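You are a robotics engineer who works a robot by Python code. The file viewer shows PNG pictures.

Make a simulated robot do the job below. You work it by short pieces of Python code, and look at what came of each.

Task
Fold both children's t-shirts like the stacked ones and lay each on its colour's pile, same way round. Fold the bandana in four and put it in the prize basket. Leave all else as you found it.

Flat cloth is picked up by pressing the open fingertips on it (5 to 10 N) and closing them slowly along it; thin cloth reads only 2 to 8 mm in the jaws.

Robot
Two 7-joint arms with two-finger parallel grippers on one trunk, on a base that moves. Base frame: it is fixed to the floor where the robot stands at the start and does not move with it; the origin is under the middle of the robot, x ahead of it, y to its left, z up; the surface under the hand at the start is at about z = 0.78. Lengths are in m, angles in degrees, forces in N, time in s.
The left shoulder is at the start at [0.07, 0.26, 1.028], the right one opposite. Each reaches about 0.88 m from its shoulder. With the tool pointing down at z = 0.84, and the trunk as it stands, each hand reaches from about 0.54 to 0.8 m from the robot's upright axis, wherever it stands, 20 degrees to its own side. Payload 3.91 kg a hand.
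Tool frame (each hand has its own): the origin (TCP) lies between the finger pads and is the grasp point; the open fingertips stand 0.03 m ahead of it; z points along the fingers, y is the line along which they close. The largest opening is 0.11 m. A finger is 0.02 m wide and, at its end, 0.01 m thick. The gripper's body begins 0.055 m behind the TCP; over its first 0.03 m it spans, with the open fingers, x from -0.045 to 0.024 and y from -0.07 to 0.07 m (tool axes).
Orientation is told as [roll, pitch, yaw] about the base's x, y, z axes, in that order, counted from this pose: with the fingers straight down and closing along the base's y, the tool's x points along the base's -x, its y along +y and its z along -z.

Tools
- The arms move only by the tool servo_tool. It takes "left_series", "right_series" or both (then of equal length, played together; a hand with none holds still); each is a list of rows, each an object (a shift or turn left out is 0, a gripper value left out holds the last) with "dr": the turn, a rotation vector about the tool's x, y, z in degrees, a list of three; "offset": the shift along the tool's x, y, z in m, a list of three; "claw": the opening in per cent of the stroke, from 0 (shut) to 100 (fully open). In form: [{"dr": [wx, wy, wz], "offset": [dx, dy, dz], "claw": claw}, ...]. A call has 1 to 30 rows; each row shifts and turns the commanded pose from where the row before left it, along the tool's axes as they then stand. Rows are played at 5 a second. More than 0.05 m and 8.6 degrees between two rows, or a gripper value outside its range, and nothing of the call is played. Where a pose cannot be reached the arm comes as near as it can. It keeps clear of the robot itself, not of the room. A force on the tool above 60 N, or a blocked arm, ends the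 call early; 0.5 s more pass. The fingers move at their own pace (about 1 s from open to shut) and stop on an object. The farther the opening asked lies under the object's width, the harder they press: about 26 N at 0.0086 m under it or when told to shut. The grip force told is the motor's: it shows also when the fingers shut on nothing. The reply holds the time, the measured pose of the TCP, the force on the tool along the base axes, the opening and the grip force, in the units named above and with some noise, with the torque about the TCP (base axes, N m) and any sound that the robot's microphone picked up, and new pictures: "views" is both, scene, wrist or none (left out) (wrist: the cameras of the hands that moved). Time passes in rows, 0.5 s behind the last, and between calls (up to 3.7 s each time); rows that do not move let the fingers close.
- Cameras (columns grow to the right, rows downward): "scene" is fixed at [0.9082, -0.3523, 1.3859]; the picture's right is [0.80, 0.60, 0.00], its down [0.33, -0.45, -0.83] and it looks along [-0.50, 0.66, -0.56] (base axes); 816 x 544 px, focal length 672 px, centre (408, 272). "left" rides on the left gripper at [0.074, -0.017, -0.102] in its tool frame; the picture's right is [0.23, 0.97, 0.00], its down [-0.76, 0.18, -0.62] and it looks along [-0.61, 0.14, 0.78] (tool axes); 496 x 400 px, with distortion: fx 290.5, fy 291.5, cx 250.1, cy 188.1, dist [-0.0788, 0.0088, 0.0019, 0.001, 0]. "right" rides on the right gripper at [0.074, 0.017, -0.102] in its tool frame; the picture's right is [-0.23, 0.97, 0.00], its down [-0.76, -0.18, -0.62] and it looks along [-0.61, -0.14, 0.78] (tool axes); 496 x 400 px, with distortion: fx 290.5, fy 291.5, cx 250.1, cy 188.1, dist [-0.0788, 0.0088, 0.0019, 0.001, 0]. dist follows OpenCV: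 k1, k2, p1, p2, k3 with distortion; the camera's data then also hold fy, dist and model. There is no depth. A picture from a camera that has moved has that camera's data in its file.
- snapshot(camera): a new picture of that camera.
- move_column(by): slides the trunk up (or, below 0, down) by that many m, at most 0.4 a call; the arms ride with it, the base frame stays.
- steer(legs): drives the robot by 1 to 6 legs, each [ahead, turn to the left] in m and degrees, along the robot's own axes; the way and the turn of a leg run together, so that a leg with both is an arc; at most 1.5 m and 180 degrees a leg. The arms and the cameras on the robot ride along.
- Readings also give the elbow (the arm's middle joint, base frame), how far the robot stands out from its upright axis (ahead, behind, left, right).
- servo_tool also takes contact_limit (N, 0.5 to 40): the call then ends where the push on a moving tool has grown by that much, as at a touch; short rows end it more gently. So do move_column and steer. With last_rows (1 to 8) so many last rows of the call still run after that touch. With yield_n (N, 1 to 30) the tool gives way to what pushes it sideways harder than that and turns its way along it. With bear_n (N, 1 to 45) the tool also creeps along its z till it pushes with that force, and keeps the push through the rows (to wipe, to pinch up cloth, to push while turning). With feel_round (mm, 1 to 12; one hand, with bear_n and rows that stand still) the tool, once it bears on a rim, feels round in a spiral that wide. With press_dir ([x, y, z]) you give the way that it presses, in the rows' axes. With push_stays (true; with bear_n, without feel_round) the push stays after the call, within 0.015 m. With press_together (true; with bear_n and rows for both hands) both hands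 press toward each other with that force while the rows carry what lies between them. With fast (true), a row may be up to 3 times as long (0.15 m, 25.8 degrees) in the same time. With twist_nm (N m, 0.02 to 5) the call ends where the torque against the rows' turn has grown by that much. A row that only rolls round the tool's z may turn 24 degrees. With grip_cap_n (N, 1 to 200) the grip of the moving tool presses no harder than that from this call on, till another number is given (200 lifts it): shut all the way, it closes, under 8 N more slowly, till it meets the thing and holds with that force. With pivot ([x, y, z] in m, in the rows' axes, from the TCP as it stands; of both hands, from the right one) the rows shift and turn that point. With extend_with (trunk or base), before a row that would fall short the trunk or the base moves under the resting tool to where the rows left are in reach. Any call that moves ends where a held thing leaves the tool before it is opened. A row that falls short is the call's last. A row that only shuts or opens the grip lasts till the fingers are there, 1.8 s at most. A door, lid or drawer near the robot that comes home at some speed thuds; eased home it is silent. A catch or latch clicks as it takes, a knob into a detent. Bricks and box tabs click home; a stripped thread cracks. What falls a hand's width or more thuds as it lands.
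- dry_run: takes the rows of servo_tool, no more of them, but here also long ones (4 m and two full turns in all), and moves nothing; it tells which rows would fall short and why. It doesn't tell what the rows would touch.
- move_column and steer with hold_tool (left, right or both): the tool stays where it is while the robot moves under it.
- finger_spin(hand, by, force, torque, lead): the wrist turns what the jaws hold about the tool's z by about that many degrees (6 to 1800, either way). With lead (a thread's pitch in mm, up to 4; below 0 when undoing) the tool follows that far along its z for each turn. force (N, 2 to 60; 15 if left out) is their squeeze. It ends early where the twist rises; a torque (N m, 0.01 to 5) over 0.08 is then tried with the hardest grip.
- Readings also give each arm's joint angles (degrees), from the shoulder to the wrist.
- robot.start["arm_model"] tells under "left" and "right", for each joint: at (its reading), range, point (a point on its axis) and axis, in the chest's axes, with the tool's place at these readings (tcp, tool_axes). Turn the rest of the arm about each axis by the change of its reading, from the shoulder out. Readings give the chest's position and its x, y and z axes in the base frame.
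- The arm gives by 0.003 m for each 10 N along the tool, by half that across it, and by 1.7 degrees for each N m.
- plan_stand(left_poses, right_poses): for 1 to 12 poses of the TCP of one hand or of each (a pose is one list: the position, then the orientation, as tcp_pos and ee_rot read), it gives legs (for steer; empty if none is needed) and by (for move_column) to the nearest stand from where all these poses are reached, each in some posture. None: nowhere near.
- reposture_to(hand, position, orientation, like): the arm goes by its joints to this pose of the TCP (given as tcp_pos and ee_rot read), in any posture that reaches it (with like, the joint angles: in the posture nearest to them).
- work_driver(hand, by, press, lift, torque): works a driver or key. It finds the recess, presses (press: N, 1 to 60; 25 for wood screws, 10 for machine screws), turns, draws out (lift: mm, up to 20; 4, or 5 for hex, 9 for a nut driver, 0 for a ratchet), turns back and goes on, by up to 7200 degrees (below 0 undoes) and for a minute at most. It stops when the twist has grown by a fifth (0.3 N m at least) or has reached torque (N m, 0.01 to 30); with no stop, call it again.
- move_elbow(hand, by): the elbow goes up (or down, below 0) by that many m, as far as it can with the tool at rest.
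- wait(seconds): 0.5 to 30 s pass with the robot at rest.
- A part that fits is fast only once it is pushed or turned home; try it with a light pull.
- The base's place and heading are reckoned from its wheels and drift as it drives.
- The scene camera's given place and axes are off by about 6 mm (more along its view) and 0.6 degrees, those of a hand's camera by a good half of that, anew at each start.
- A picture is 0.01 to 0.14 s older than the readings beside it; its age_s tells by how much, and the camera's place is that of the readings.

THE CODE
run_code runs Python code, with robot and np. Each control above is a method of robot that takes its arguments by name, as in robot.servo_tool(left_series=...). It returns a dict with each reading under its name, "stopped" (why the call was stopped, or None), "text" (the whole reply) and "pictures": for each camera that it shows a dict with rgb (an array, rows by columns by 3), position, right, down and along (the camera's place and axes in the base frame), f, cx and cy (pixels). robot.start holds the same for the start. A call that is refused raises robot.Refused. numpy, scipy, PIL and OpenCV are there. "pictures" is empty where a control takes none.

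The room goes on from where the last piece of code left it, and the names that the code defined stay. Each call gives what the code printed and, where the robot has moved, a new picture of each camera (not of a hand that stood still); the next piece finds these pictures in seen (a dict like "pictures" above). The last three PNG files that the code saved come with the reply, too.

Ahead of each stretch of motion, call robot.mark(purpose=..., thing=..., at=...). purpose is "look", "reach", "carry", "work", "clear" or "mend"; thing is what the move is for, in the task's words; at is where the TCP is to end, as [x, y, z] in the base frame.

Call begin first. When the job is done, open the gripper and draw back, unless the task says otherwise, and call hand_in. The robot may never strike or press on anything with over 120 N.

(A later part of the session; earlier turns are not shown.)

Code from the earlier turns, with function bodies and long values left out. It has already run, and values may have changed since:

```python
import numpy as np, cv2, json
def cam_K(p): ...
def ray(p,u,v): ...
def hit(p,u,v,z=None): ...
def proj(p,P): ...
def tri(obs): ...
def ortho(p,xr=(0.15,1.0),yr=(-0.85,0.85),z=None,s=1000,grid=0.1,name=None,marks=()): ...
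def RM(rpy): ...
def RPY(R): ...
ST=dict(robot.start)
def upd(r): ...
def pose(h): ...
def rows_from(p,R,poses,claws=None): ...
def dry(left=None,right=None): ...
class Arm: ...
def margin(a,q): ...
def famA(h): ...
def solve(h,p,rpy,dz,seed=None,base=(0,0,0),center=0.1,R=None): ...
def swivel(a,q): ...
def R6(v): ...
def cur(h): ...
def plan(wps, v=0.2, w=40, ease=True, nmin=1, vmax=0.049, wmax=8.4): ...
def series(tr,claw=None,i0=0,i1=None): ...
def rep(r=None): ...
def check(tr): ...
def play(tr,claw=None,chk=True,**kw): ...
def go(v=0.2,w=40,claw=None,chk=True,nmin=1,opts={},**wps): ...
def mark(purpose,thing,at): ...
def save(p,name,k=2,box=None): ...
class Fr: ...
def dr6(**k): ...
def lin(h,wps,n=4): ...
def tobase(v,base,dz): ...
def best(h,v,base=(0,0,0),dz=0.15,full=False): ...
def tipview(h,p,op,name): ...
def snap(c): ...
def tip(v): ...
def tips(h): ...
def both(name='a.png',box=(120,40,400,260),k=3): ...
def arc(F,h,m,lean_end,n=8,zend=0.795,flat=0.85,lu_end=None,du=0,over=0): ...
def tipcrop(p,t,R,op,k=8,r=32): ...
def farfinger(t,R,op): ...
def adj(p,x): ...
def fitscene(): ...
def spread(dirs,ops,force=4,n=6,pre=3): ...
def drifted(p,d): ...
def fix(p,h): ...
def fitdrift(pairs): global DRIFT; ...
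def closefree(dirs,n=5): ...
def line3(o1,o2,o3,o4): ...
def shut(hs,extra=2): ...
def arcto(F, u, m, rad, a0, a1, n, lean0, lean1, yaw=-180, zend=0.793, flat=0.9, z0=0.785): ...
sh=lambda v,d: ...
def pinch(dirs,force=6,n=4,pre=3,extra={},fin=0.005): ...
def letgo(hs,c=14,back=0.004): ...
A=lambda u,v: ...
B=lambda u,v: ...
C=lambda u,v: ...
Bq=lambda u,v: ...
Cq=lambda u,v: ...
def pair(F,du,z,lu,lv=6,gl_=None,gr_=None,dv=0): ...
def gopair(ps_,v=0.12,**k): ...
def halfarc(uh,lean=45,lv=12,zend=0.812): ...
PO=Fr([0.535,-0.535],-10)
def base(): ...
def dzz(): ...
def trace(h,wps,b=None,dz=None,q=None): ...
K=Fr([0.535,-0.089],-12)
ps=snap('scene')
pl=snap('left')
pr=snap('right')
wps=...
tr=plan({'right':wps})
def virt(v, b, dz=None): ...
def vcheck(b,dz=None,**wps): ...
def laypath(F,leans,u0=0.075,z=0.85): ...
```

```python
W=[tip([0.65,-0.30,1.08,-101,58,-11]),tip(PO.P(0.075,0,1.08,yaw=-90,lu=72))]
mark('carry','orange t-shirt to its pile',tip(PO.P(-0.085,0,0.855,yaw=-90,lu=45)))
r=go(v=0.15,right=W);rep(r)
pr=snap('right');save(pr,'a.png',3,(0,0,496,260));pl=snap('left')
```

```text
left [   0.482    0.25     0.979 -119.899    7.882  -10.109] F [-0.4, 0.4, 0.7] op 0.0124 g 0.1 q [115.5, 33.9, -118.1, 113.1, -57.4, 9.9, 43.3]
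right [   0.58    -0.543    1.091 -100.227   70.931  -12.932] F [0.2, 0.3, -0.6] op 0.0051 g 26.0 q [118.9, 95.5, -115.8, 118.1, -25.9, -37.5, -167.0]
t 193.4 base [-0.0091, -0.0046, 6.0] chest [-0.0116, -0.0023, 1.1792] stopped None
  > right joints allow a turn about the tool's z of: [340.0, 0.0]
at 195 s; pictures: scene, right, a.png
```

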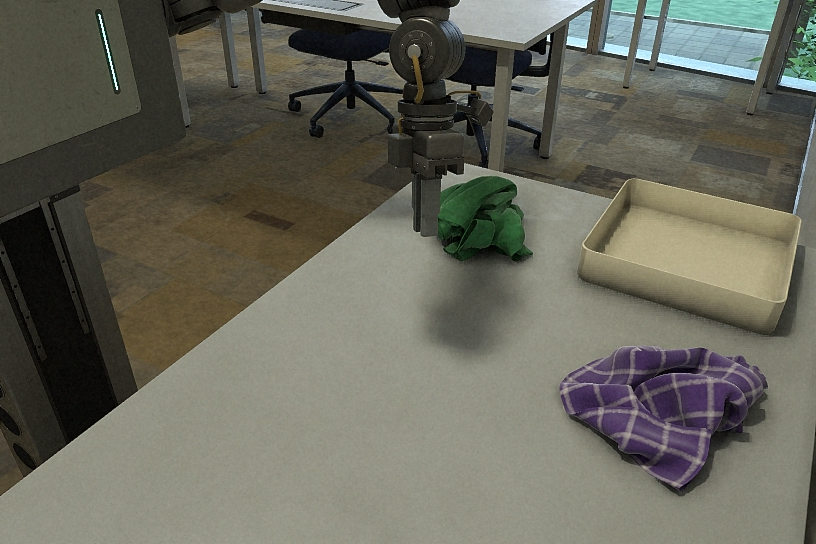

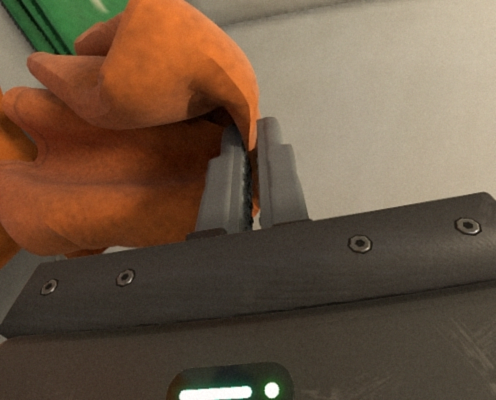

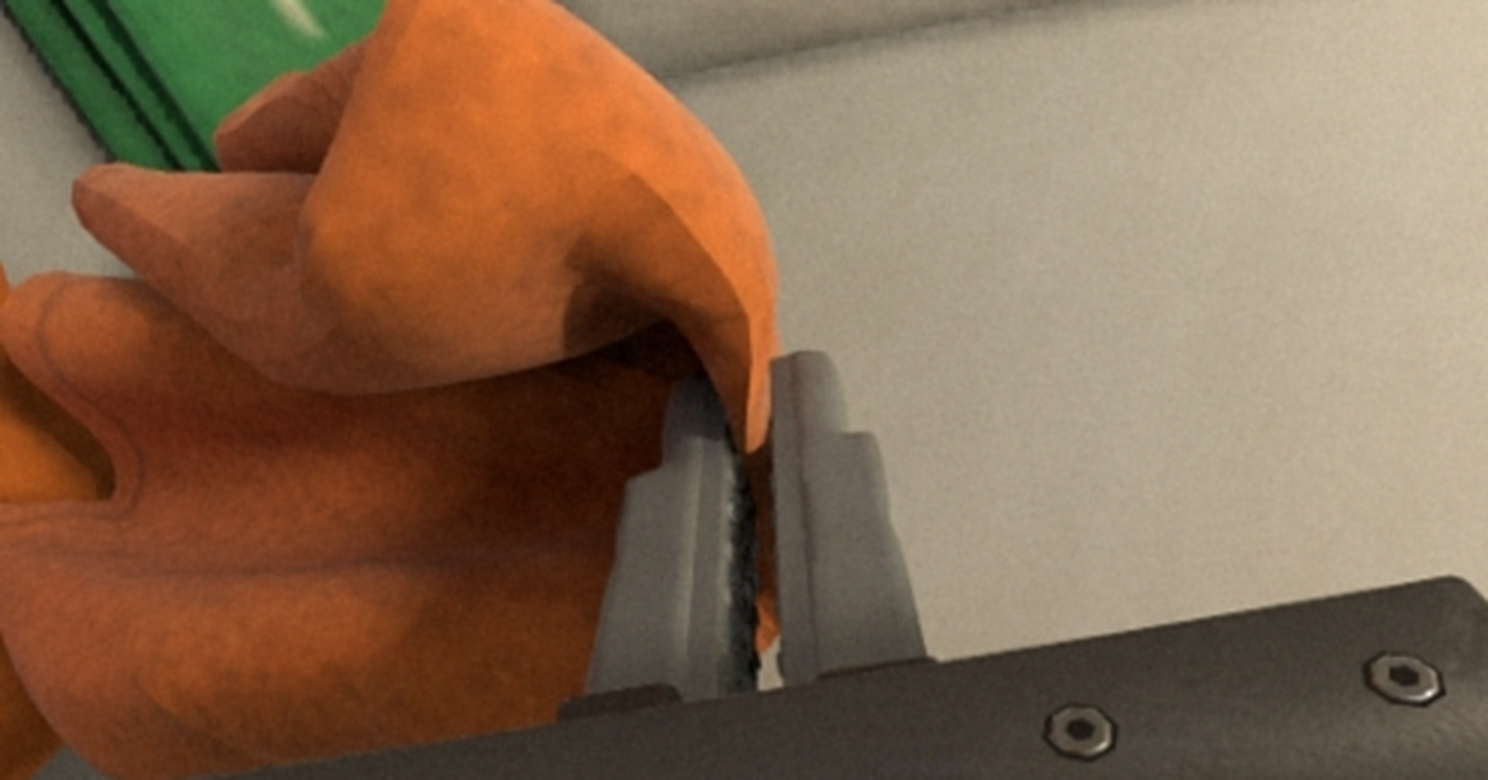

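```python
v=[0.52,-0.16,1.03,-92,0,-35]
mark('look','orange t-shirt over its pile',v)
r=go(v=0.22,left=[v],claw={'left':100});rep(r)
pl=snap('left');save(pl,'a.png',3,(0,0,496,280))
```

```text
left [  0.52   -0.16    1.03  -91.859   0.085 -35.024] F [-0.7, 2.5, 1.6] op 0.1097 g 0.0 q [103.1, -10.1, -97.9, 70.9, -48.1, 21.1, 85.0]
right [   0.58    -0.543    1.091 -100.227   70.832  -12.914] F [0.4, 0.5, -0.9] op 0.0051 g 26.1 q [118.9, 95.4, -115.7, 118.1, -26.1, -37.5, -166.8]
t 198.8 base [-0.0091, -0.0046, 6.0] chest [-0.0118, -0.0023, 1.1788] stopped None
  > left joints allow a turn about the tool's z of: [190.0, -110.0]
at 200 s; pictures: scene, left, a.png
```

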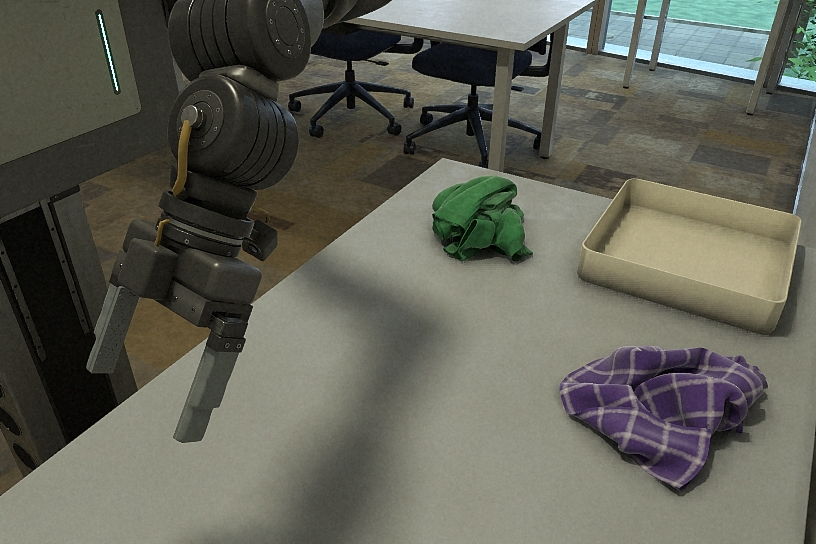

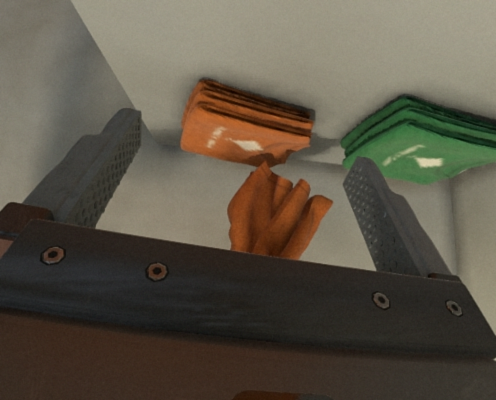

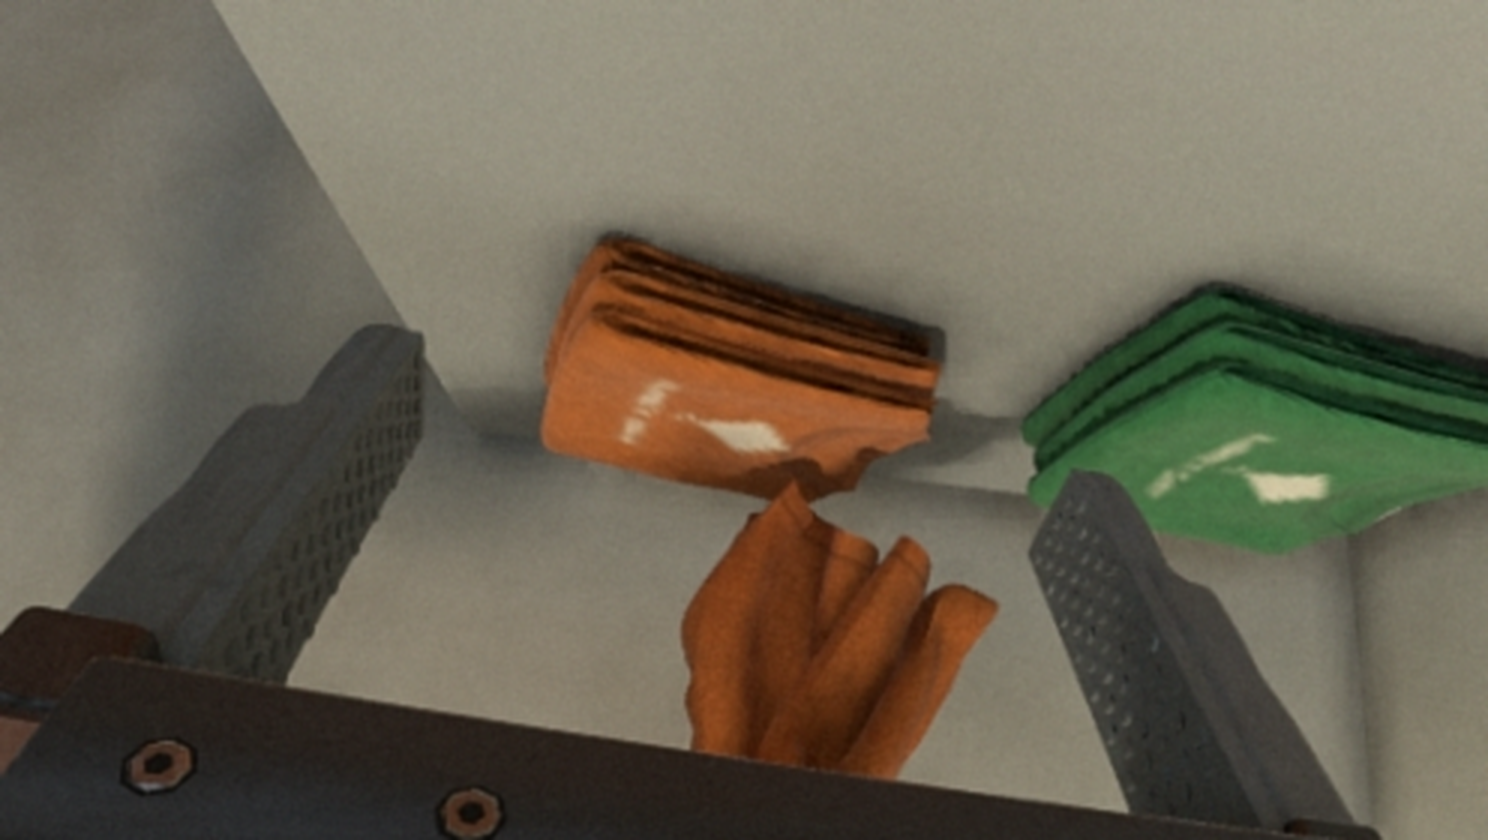

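```python
Lq=lambda u,v:(pl,u/3-.5,v/3-.5)
for n,a,b in (('kite top',(790,447),(730,510)),('kite tail',(700,425),(475,525)),('cornerNL',(590,330),(100,272)),('NR',(545,445),(222,855)),('FL',(932,415),(918,150))):
    print(n,tri([Lq(*a),B(*b)]))
print(hit(*Lq(610,238),0.785))
for n,a,b in (('g kite top',(1330,488),(800,540)),('g tail',(1250,478),(570,578)),('g NL',(1215,375),(218,243))):
    print(n,tri([Lq(*a),C(*b)]))
```

```text
kite top (array([ 0.58419889, -0.54481603,  0.83140946]), [0.001590827345142967, 0.001590827345143093])
kite tail (array([ 0.52270473, -0.52293413,  0.83768057]), [0.0032346234892333472, 0.0032346234892334626])
cornerNL (array([ 0.4598805 , -0.43068876,  0.83970805]), [0.0009194458636478701, 0.0009194458636479732])
NR (array([ 0.4242875 , -0.60347952,  0.83320446]), [0.0019091979284602955, 0.0019091979284600693])
FL (array([ 0.64820908, -0.46091396,  0.83641492]), [0.002029119259252931, 0.002029119259252833])
[ 0.46179765 -0.42898759  0.785     ]
g kite top (array([ 0.92673654, -0.48164861,  0.82154722]), [0.0017404793620181382, 0.0017404793620180118])
g tail (array([ 0.85532218, -0.46928263,  0.83265344]), [0.0027724024787561196, 0.0027724024787558945])
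g NL (array([ 0.76392272, -0.37233172,  0.83391734]), [0.00040910164592740535, 0.00040910164592733705])
at 200 s; pictures: none, as the robot has not moved
```

```python
W=[tip(PO.P(u,0,z,yaw=-90,lu=l)) for u,z,l in((0.125,1.07,70),(0.115,1.035,68),(0.065,1.0,65),(0.02,0.96,60))]
r=go(v=0.09,right=W);rep(r)
pl=snap('left');save(pl,'a.png',4,(130,40,400,270))
```

```text
left [  0.52   -0.16    1.029 -91.927   0.131 -35.028] F [-0.8, 2.3, 1.6] op 0.1097 g 0.1 q [103.1, -10.1, -97.8, 71.0, -48.1, 21.0, 85.0]
right [  0.528  -0.535   0.975 -99.842  59.195 -10.392] F [0.1, 0.3, -0.6] op 0.0051 g 26.1 q [110.4, 98.8, -123.0, 121.6, -21.5, -37.9, -167.8]
t 203.5 base [-0.0091, -0.0046, 6.0] chest [-0.0118, -0.0026, 1.1783] stopped None
  > right joints allow a turn about the tool's z of: [340.0, 0.0]
at 204 s; pictures: scene, right, a.png
```

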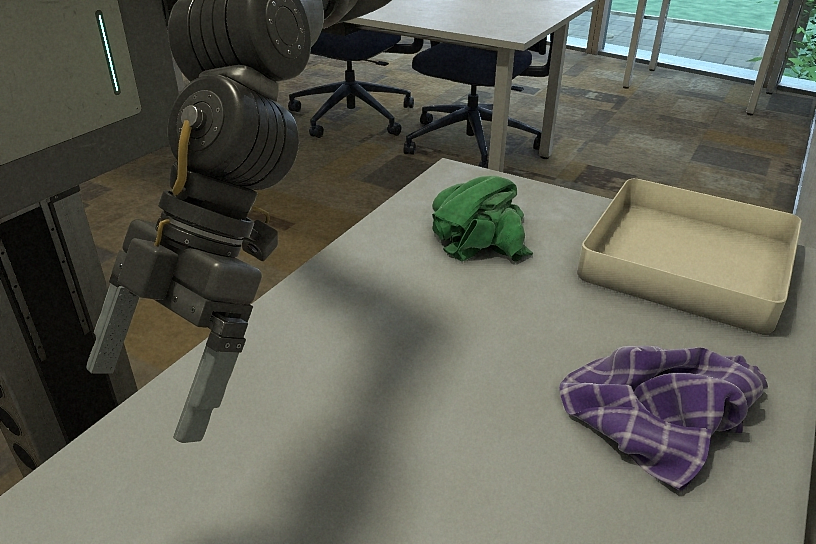

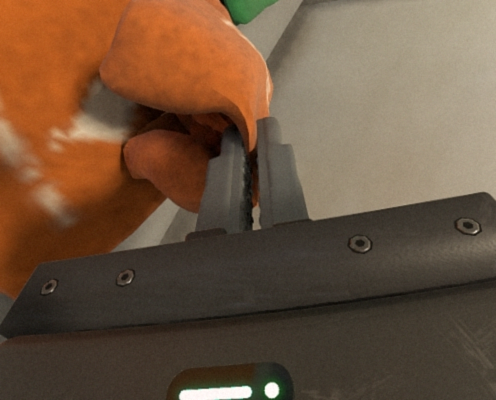

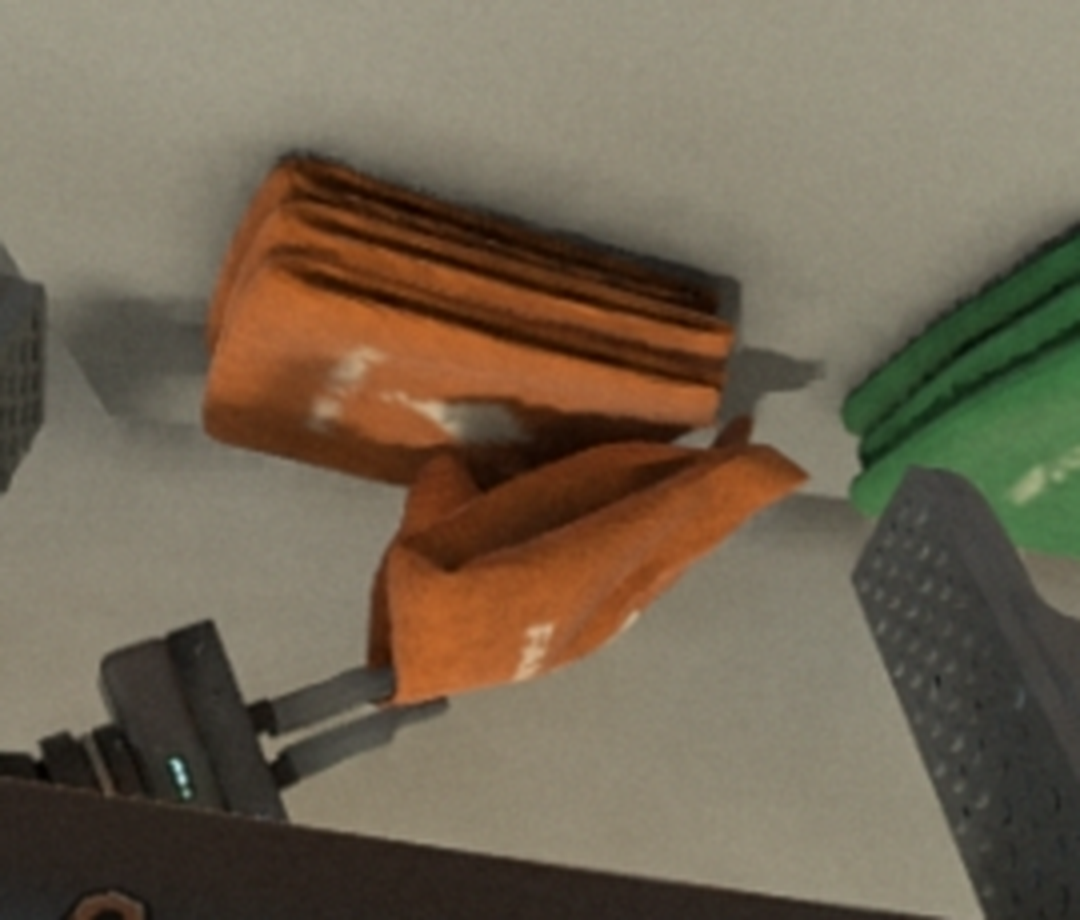

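```python
W=[tip(PO.P(u,0,z,yaw=-90,lu=l)) for u,z,l in((-0.02,0.935,54),(-0.05,0.905,48))]
r=go(v=0.07,right=W);rep(r)
pl=snap('left');save(pl,'a.png',4,(100,40,370,270));pr=snap('right');save(pr,'b.png',2.5,(0,0,496,300))
```

```text
left [  0.52   -0.16    1.029 -91.927   0.131 -35.028] F [-0.9, 2.3, 1.6] op 0.1097 g 0.0 q [103.1, -10.1, -97.8, 71.0, -48.1, 21.0, 85.0]
right [  0.464  -0.522   0.926 -99.856  47.174  -8.31 ] F [0.6, 0.3, -0.3] op 0.0051 g 26.2 q [108.5, 102.5, -121.1, 127.4, -37.2, -37.3, -158.8]
t 205.7 base [-0.0091, -0.0046, 6.0] chest [-0.0117, -0.0024, 1.1781] stopped None
  > right joints allow a turn about the tool's z of: [330.0, -10.0]
at 207 s; pictures: scene, right, a.png, b.png
```

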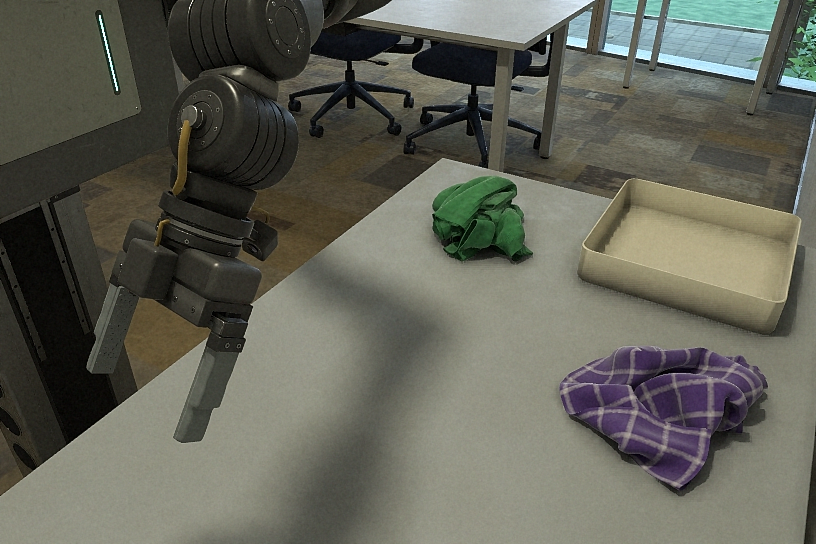

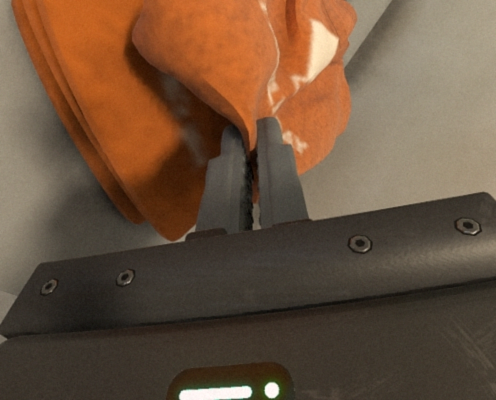

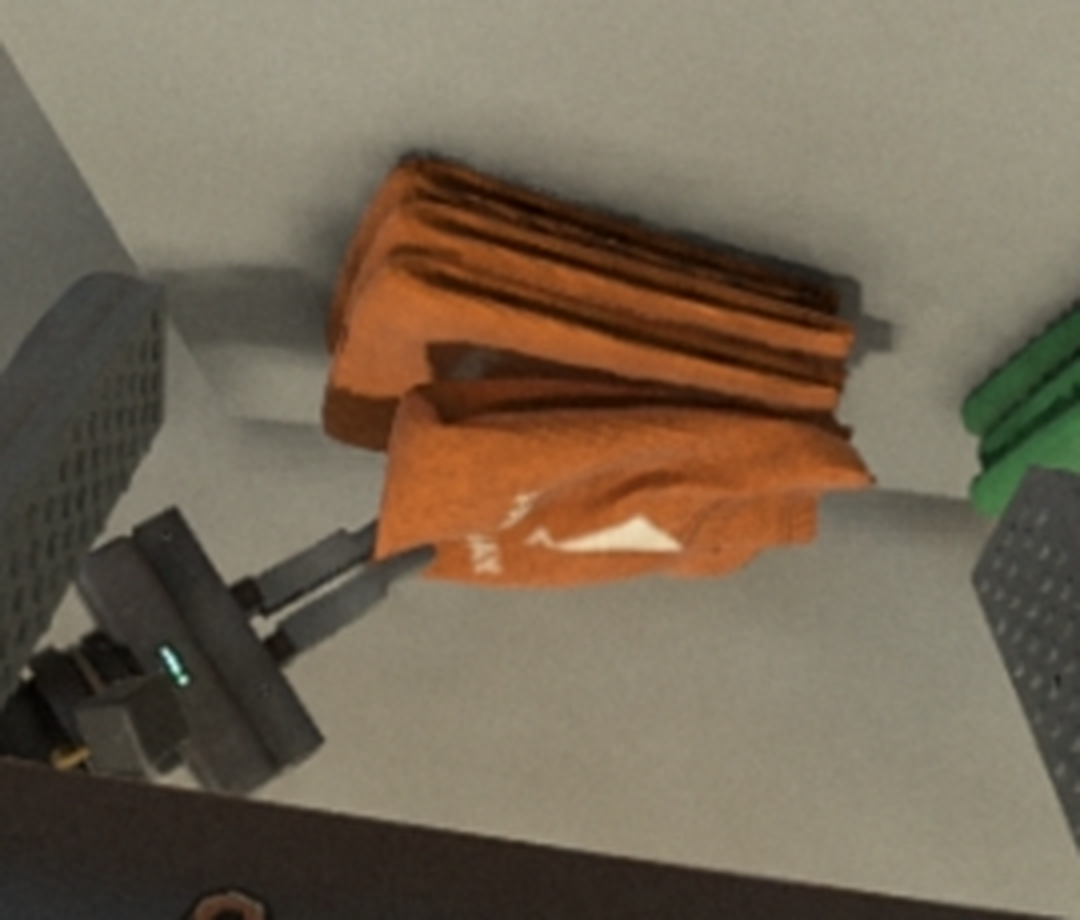

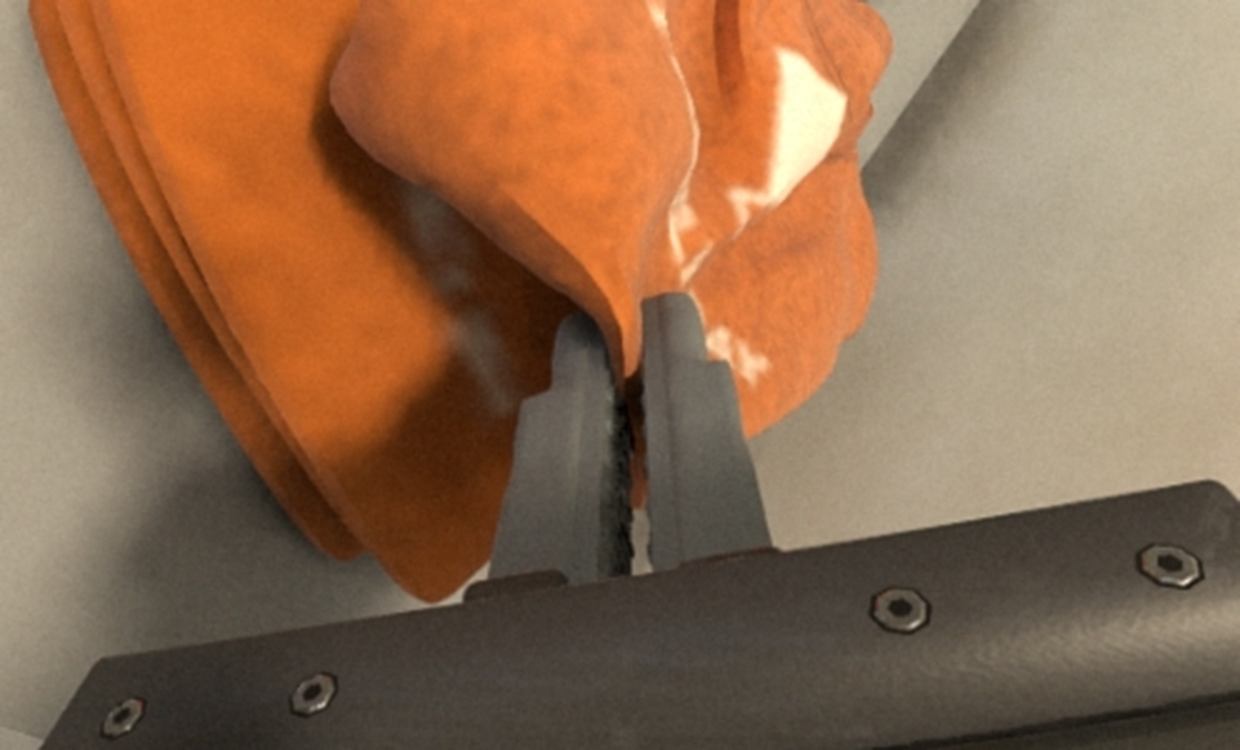

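```python
W=[tip(PO.P(u,0,z,yaw=-90,lu=l)) for u,z,l in((-0.068,0.875,46),(-0.068,0.851,46))]
r=go(v=0.05,right=W);rep(r)
pl=snap('left');save(pl,'a.png',4,(100,40,370,270))
a=cur('right');za=R6(a)[:,2]
Wr=[tip(PO.P(-0.10,0,0.862,yaw=-90,lu=44)),tip(PO.P(-0.125,0,0.90,yaw=-90,lu=35)),tip(PO.P(-0.05,0.04,1.0,yaw=-90,lu=15))]
print(check(plan({'right':Wr})))
```

```text
left [  0.52   -0.16    1.03  -91.994   0.172 -35.131] F [-0.9, 2.4, 1.5] op 0.1097 g 0.1 q [103.1, -10.1, -97.8, 71.0, -48.1, 21.0, 85.0]
right [   0.446   -0.519    0.873 -100.085   45.525   -7.87 ] F [-0.8, 0.3, 3.5] op 0.0053 g 25.7 q [97.2, 100.7, -126.8, 125.5, -18.2, -38.7, -166.7]
t 209.3 base [-0.0091, -0.0046, 6.0] chest [-0.0122, -0.0022, 1.1783] stopped None
  > right joints allow a turn about the tool's z of: [340.0, 0.0]
every row is in reach
at 211 s; pictures: scene, right, a.png
```

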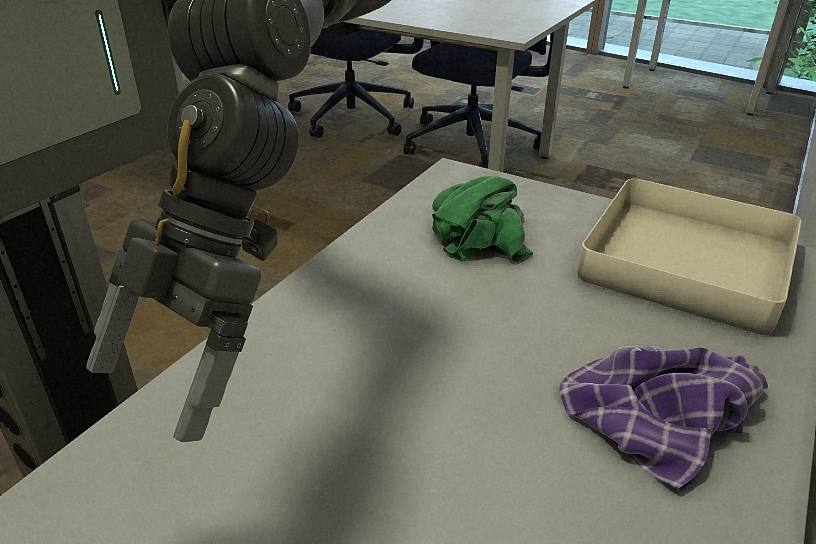

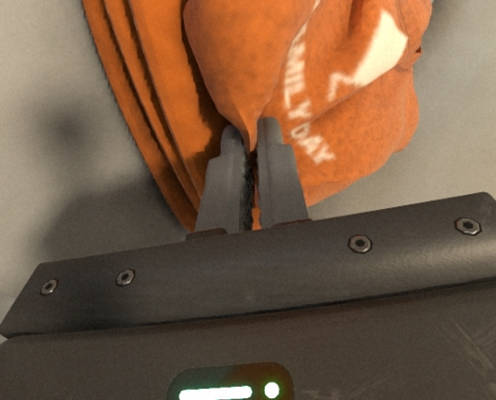

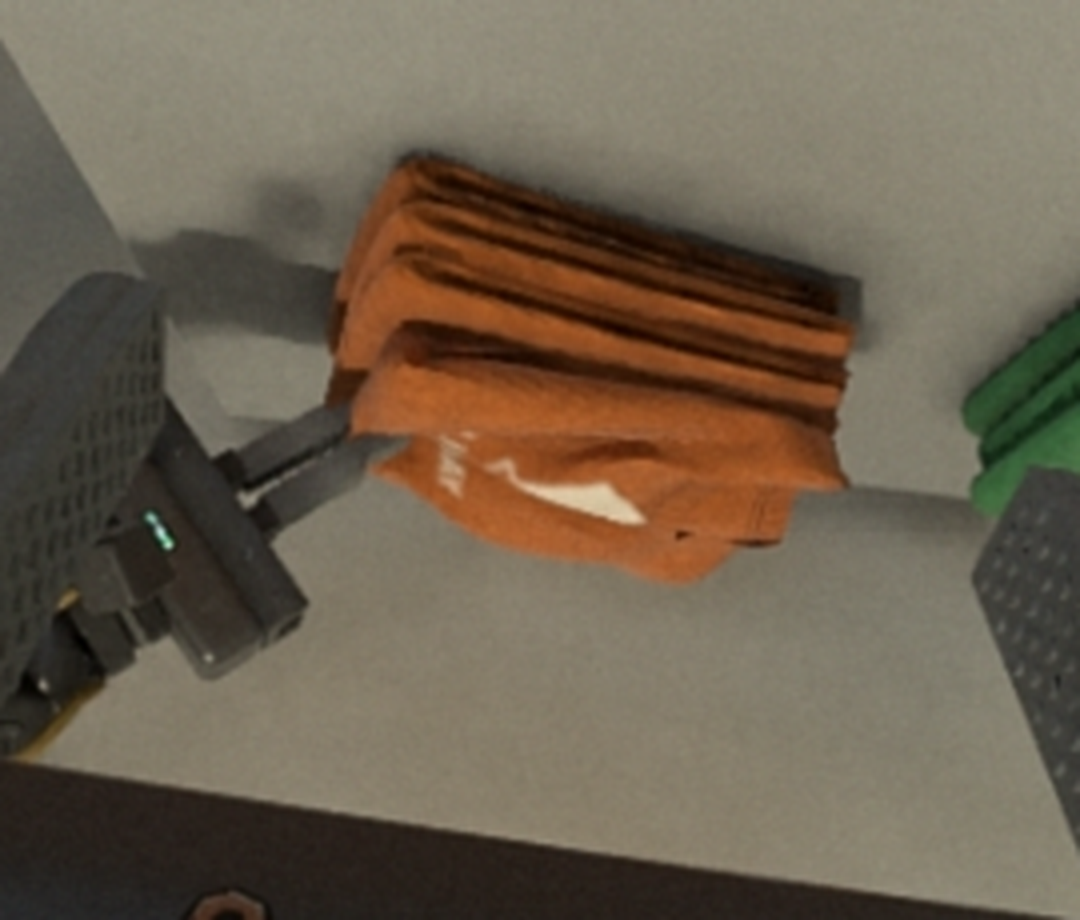

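```python
def openup(h,op=0.028,n=2):
    t,R=pose(h);y=np.array([0,1.,0])*np.sign(R[2,1]);d=(op-ST[h+'_opening'])/2+0.001
    return {h+'_series':[{'offset':[float(x) for x in y*d/n+[0,0,-0.001]],'claw':float((op*(k+1)/n if k else max(0.013,op/n))/0.0011)} for k in range(n)]}
mark('clear','orange t-shirt on its pile',[0.5,-0.48,1.03])
r=upd(robot.servo_tool(**openup('right')))
a=cur('right');za=R6(a)[:,2]
Wr=[sh(a,-za*0.035+np.r_[-PO.u*0.008,0]),tip(PO.P(-0.115,0,0.93,yaw=-90,lu=32)),tip(PO.P(-0.03,0.03,1.02,yaw=-90,lu=10,lv=5))]
r=go(v=0.13,right=Wr,claw={'right':[None]*5+[100]+[None]*30});rep(r)
pl=snap('left');save(pl,'a.png',4,(100,40,370,270));pr=snap('right')
ortho(pr,xr=(0.38,0.72),yr=(-0.7,-0.38),z=0.86,s=3000,grid=0.02,name='b.png')
```

```text
left [  0.52   -0.16    1.029 -91.895   0.237 -35.031] F [-0.9, 2.4, 1.6] op 0.1097 g 0.2 q [103.1, -10.1, -97.8, 71.0, -48.1, 21.0, 85.0]
right [  0.506  -0.501   1.05  -99.833  10.407   3.397] F [0.1, 0.1, -0.3] op 0.11 g 0.1 q [-22.7, 121.8, 13.8, 101.9, -60.1, 22.8, -133.2]
t 217.4 base [-0.0091, -0.0046, 6.0] chest [-0.0121, -0.0026, 1.1785] stopped None
  > right joints allow a turn about the tool's z of: [310.0, -40.0]
at 217 s; pictures: scene, right, a.png, b.png
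```

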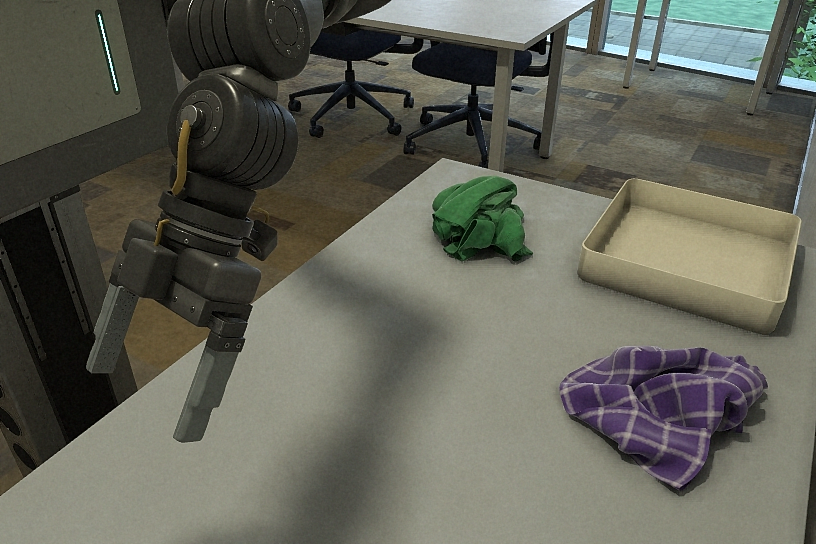

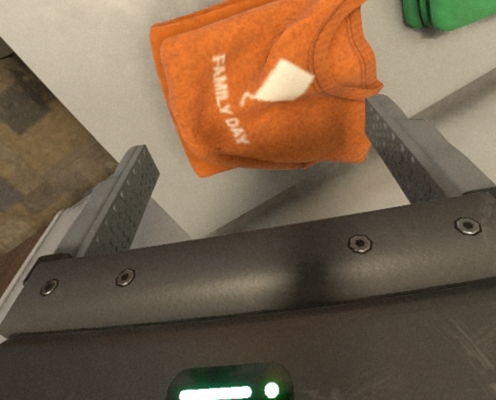

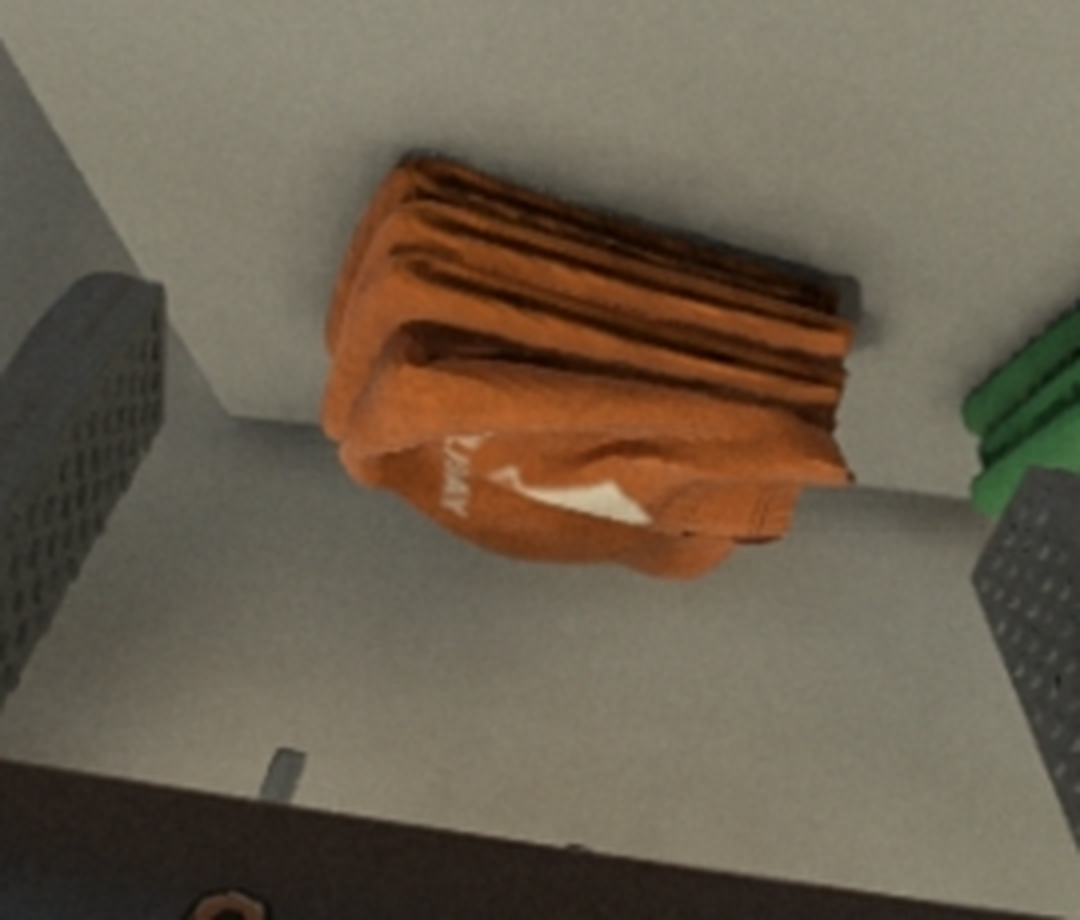

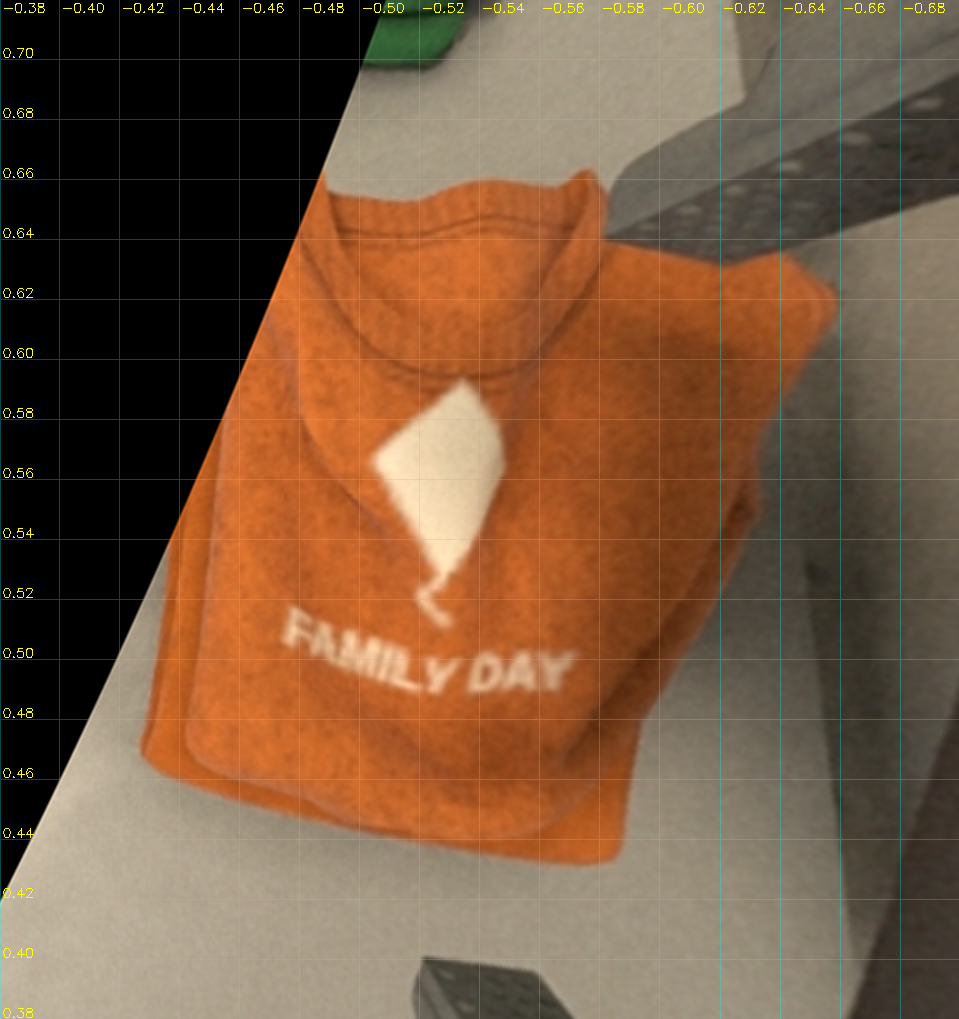

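```python
Lq=lambda u,v:(pl,100+u/4-.5,40+v/4-.5)
def opix(p,c,r_,xr,yr,z,s): return (p,*proj(p,[xr[1]-r_/s,yr[1]-c/s,z]))
Rq=lambda c,r_:opix(pr,c,r_,(0.38,0.72),(-0.7,-0.38),0.86,3000)
for n,a,b in (('kite top',(650,522),(463,380)),('kite tail',(510,483),(443,578)),('kite L',(612,483),(372,460)),('Y',(455,512),(568,670)),('shR',(700,576),(835,300)),('neckR',(782,540),(590,170)),('NL',(405,345),(190,755))):
    print(n,tri([Lq(*a),Rq(*b)]))
```

```text
kite top (array([ 0.58636528, -0.52754865,  0.88173627]), [0.001135467026188322, 0.0011354670261881895])
kite tail (array([ 0.52327015, -0.52318462,  0.87553297]), [0.0033162130080575244, 0.00331621300805766])
kite L (array([ 0.56308499, -0.50042204,  0.87701373]), [0.0005423746318705489, 0.0005423746318705253])
Y (array([ 0.49755647, -0.56109265,  0.87928072]), [0.00015167331314735544, 0.00015167331314751916])
shR (array([ 0.63070075, -0.66149593,  0.85639401]), [0.009005942489058073, 0.009005942489058128])
neckR (array([ 0.6620947 , -0.57601245,  0.86141818]), [0.00046980397324944016, 0.0004698039732492624])
NL (array([ 0.46922943, -0.44337284,  0.85840338]), [0.0011413992738029408, 0.00114139927380289])
at 217 s; pictures: none, as the robot has not moved
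```

```python
def pat(h,F,pts,z0,z1,yaw=-180,claw=70):
    W=[]
    for u,v in pts: W+=[tip(F.P(u,v,z1,yaw=yaw)),tip(F.P(u,v,z0+0.008,yaw=yaw)),tip(F.P(u,v,z0,yaw=yaw)),tip(F.P(u,v,z0+0.008,yaw=yaw)),tip(F.P(u,v,z1,yaw=yaw))]
    return W
mark('work','pat the orange t-shirt flat on its pile',tip(PO.P(-0.06,0,0.85)))
r=go(v=0.15,right=[tip(PO.P(-0.06,0.002,0.91)),tip(PO.P(-0.06,0.002,0.86))],claw={'right':75})
r=go(v=0.03,right=[tip(PO.P(-0.06,0.002,0.842))],opts=dict(contact_limit=9));rep(r)
save(snap('left'),'a.png',4,(100,40,370,270))
r=go(v=0.12,right=[tip(PO.P(-0.06,0.002,0.89)),tip(PO.P(-0.02,0.002,0.91))]);rep(r)
save(snap('left'),'b.png',4,(100,40,370,270))
```

```text
STOPPED stopped in row 4 (right hand): the force on the tool changed by as much as was asked; the commanded pose now lies on the row's line, as far along as the tool got
left [  0.52   -0.16    1.029 -91.926   0.127 -35.128] F [-0.6, 2.4, 1.6] op 0.1097 g 0.0 q [103.0, -10.1, -97.8, 71.0, -48.1, 20.9, 85.0]
right [   0.476   -0.523    0.883 -190.299    0.286    0.456] F [0.8, -0.8, 3.9] op 0.0828 g 0.1 q [-50.9, 116.6, 21.4, 97.7, -55.3, 12.3, -46.0]
t 224.8 base [-0.0091, -0.0046, 6.0] chest [-0.0122, -0.0021, 1.1787] stopped stopped in row 4 (right hand): the force on the tool changed by as much as was asked; the commanded pose now lies on the row's line, as far along as the tool got
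  > right joints allow a turn about the tool's z of: [220.0, -140.0]
  > stopped in row 4 (right hand): the force on the tool changed by as much as was asked; the commanded pose now lies on the row's line, as far along as the tool got
left [  0.52   -0.16    1.029 -91.927   0.131 -35.028] F [-0.9, 2.5, 1.6] op 0.1097 g 0.0 q [103.0, -10.1, -97.8, 71.0, -48.1, 20.9, 85.0]
right [   0.515   -0.53     0.938 -189.8     -0.167   -0.377] F [0.5, 0.6, -0.1] op 0.083 g 0.0 q [-48.1, 123.1, 21.5, 89.9, -58.9, 21.2, -48.8]
t 226.6 base [-0.0091, -0.0046, 6.0] chest [-0.0119, -0.0027, 1.1788] stopped None
  > right joints allow a turn about the tool's z of: [230.0, -140.0]
at 227 s; pictures: scene, right, a.png, b.png
```

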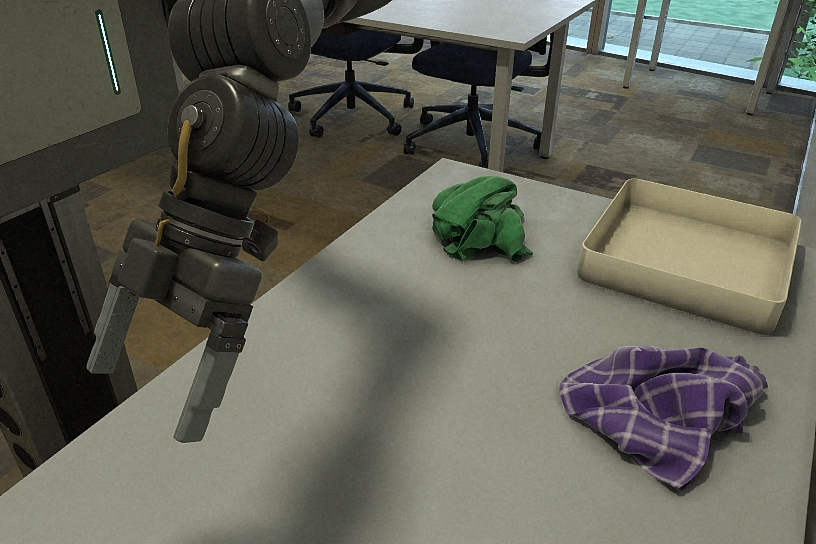

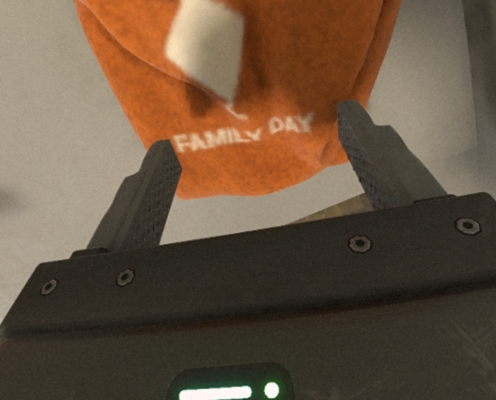

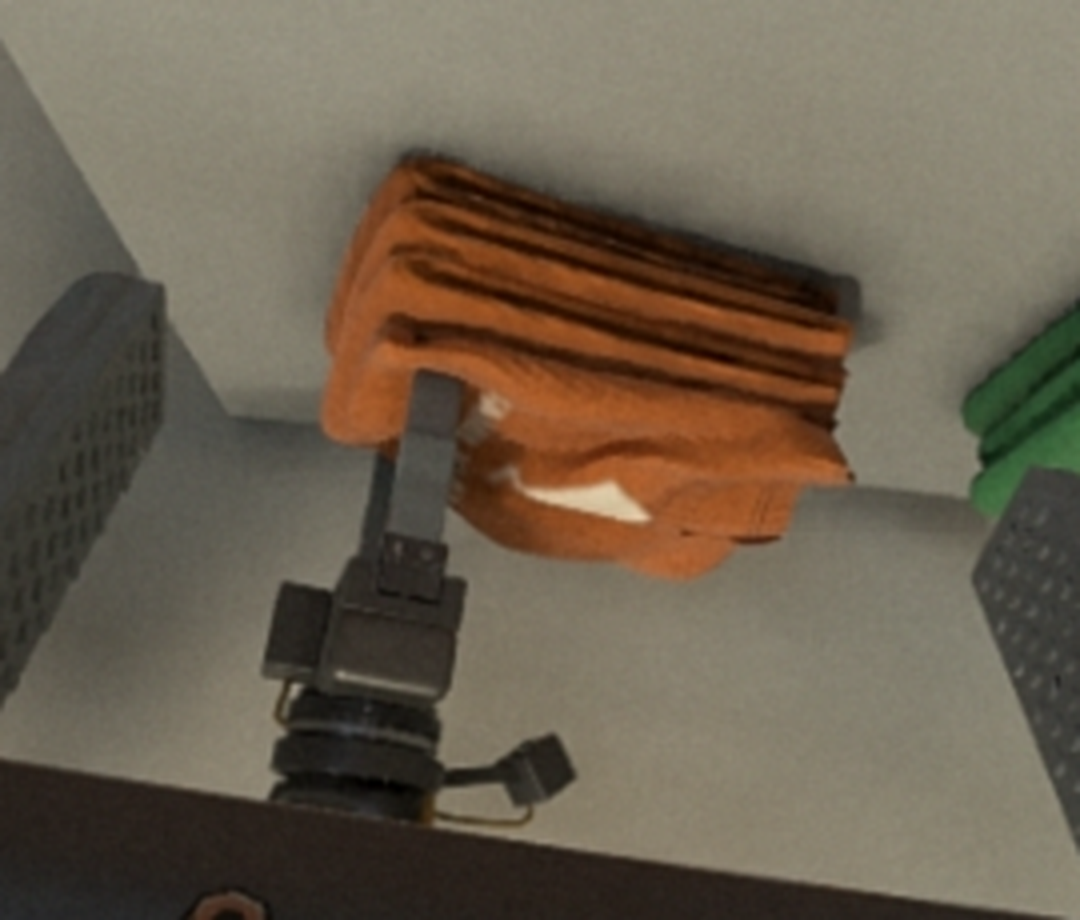

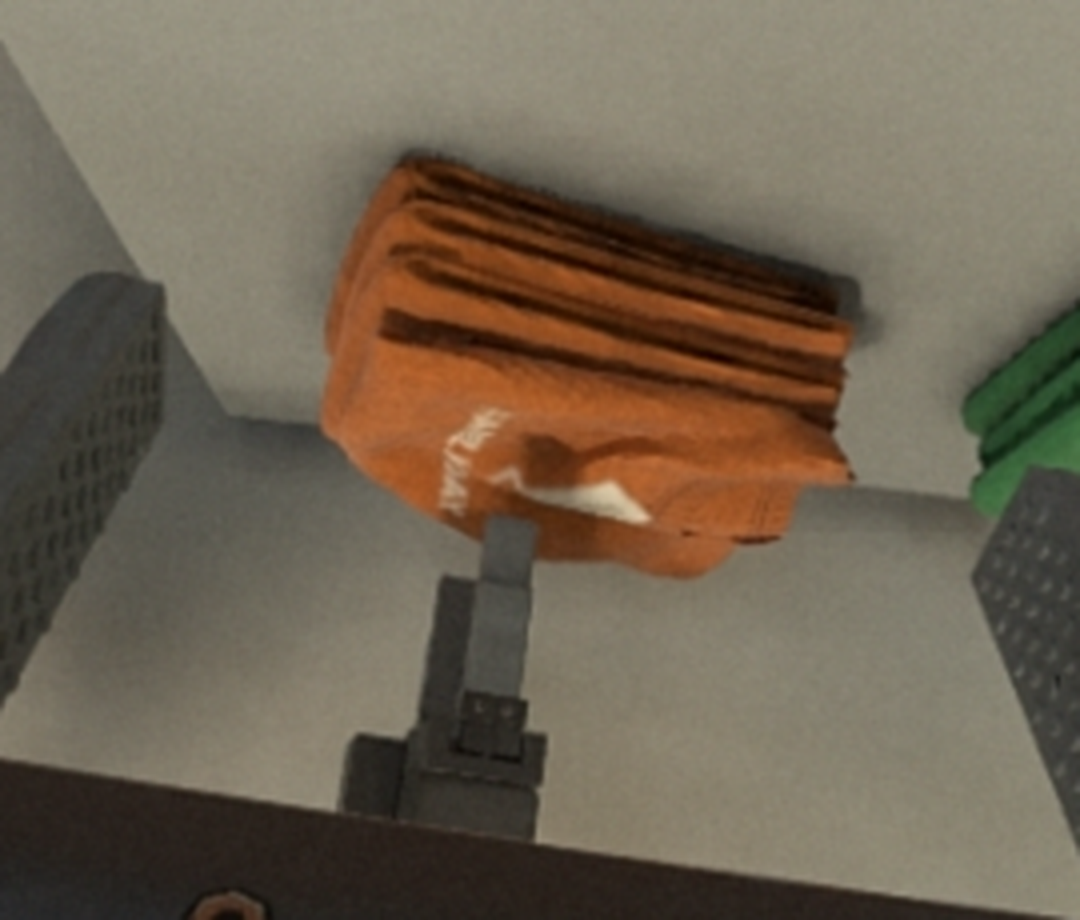

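```python
def press(h,v,zlow,zfast,lim=9,pre=(),claw=None):
    v=np.array(v,float);a=v.copy();a[2]=zfast;b=v.copy();b[2]=zlow
    go(v=0.13,claw=None if claw is None else {h:claw},**{h:[tip(x) for x in pre]+[tip(v),tip(a)]})
    r=upd(robot.servo_tool(**series(plan({h:[tip(b)]},v=0.03)),contact_limit=lim));print(h,tips(h).round(3),ST[h+'_wrist_force'])
press('right',PO.P(-0.005,-0.003,0.895),0.842,0.864,claw=90)
press('right',PO.P(0.045,0.0,0.895),0.842,0.864,pre=[PO.P(-0.003,-0.003,0.895)],claw=[None]*3+[62]+[None]*30)
r=go(v=0.15,right=[tip(PO.P(0.045,0,0.9)),tip(PO.P(0.09,0.03,1.02,lu=15))],claw={'right':[None]*3+[100]+[None]*30});rep(r)
pl=snap('left');save(pl,'a.png',4,(100,40,370,270));pr=snap('right')
ortho(pr,xr=(0.38,0.72),yr=(-0.7,-0.38),z=0.86,s=3000,grid=0.02,name='b.png')
```

```text
right [ 0.53  -0.536  0.854] [0.7, -0.9, 4.1]
right [ 0.579 -0.543  0.854] [0.7, -0.4, 4.1]
left [  0.52   -0.16    1.029 -91.927   0.131 -35.028] F [-0.7, 2.5, 1.3] op 0.1097 g 0.1 q [103.0, -10.1, -97.8, 71.0, -48.1, 20.9, 84.9]
right [   0.622   -0.52     1.046 -189.913   14.267   -2.593] F [0.5, 0.2, -0.2] op 0.1097 g 0.0 q [-44.1, 132.3, 23.5, 77.8, -54.7, 25.0, -48.3]
t 235.4 base [-0.0091, -0.0046, 6.0] chest [-0.0117, -0.0026, 1.1793] stopped None
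  > right joints allow a turn about the tool's z of: [230.0, -140.0]
at 235 s; pictures: scene, right, a.png, b.png
```

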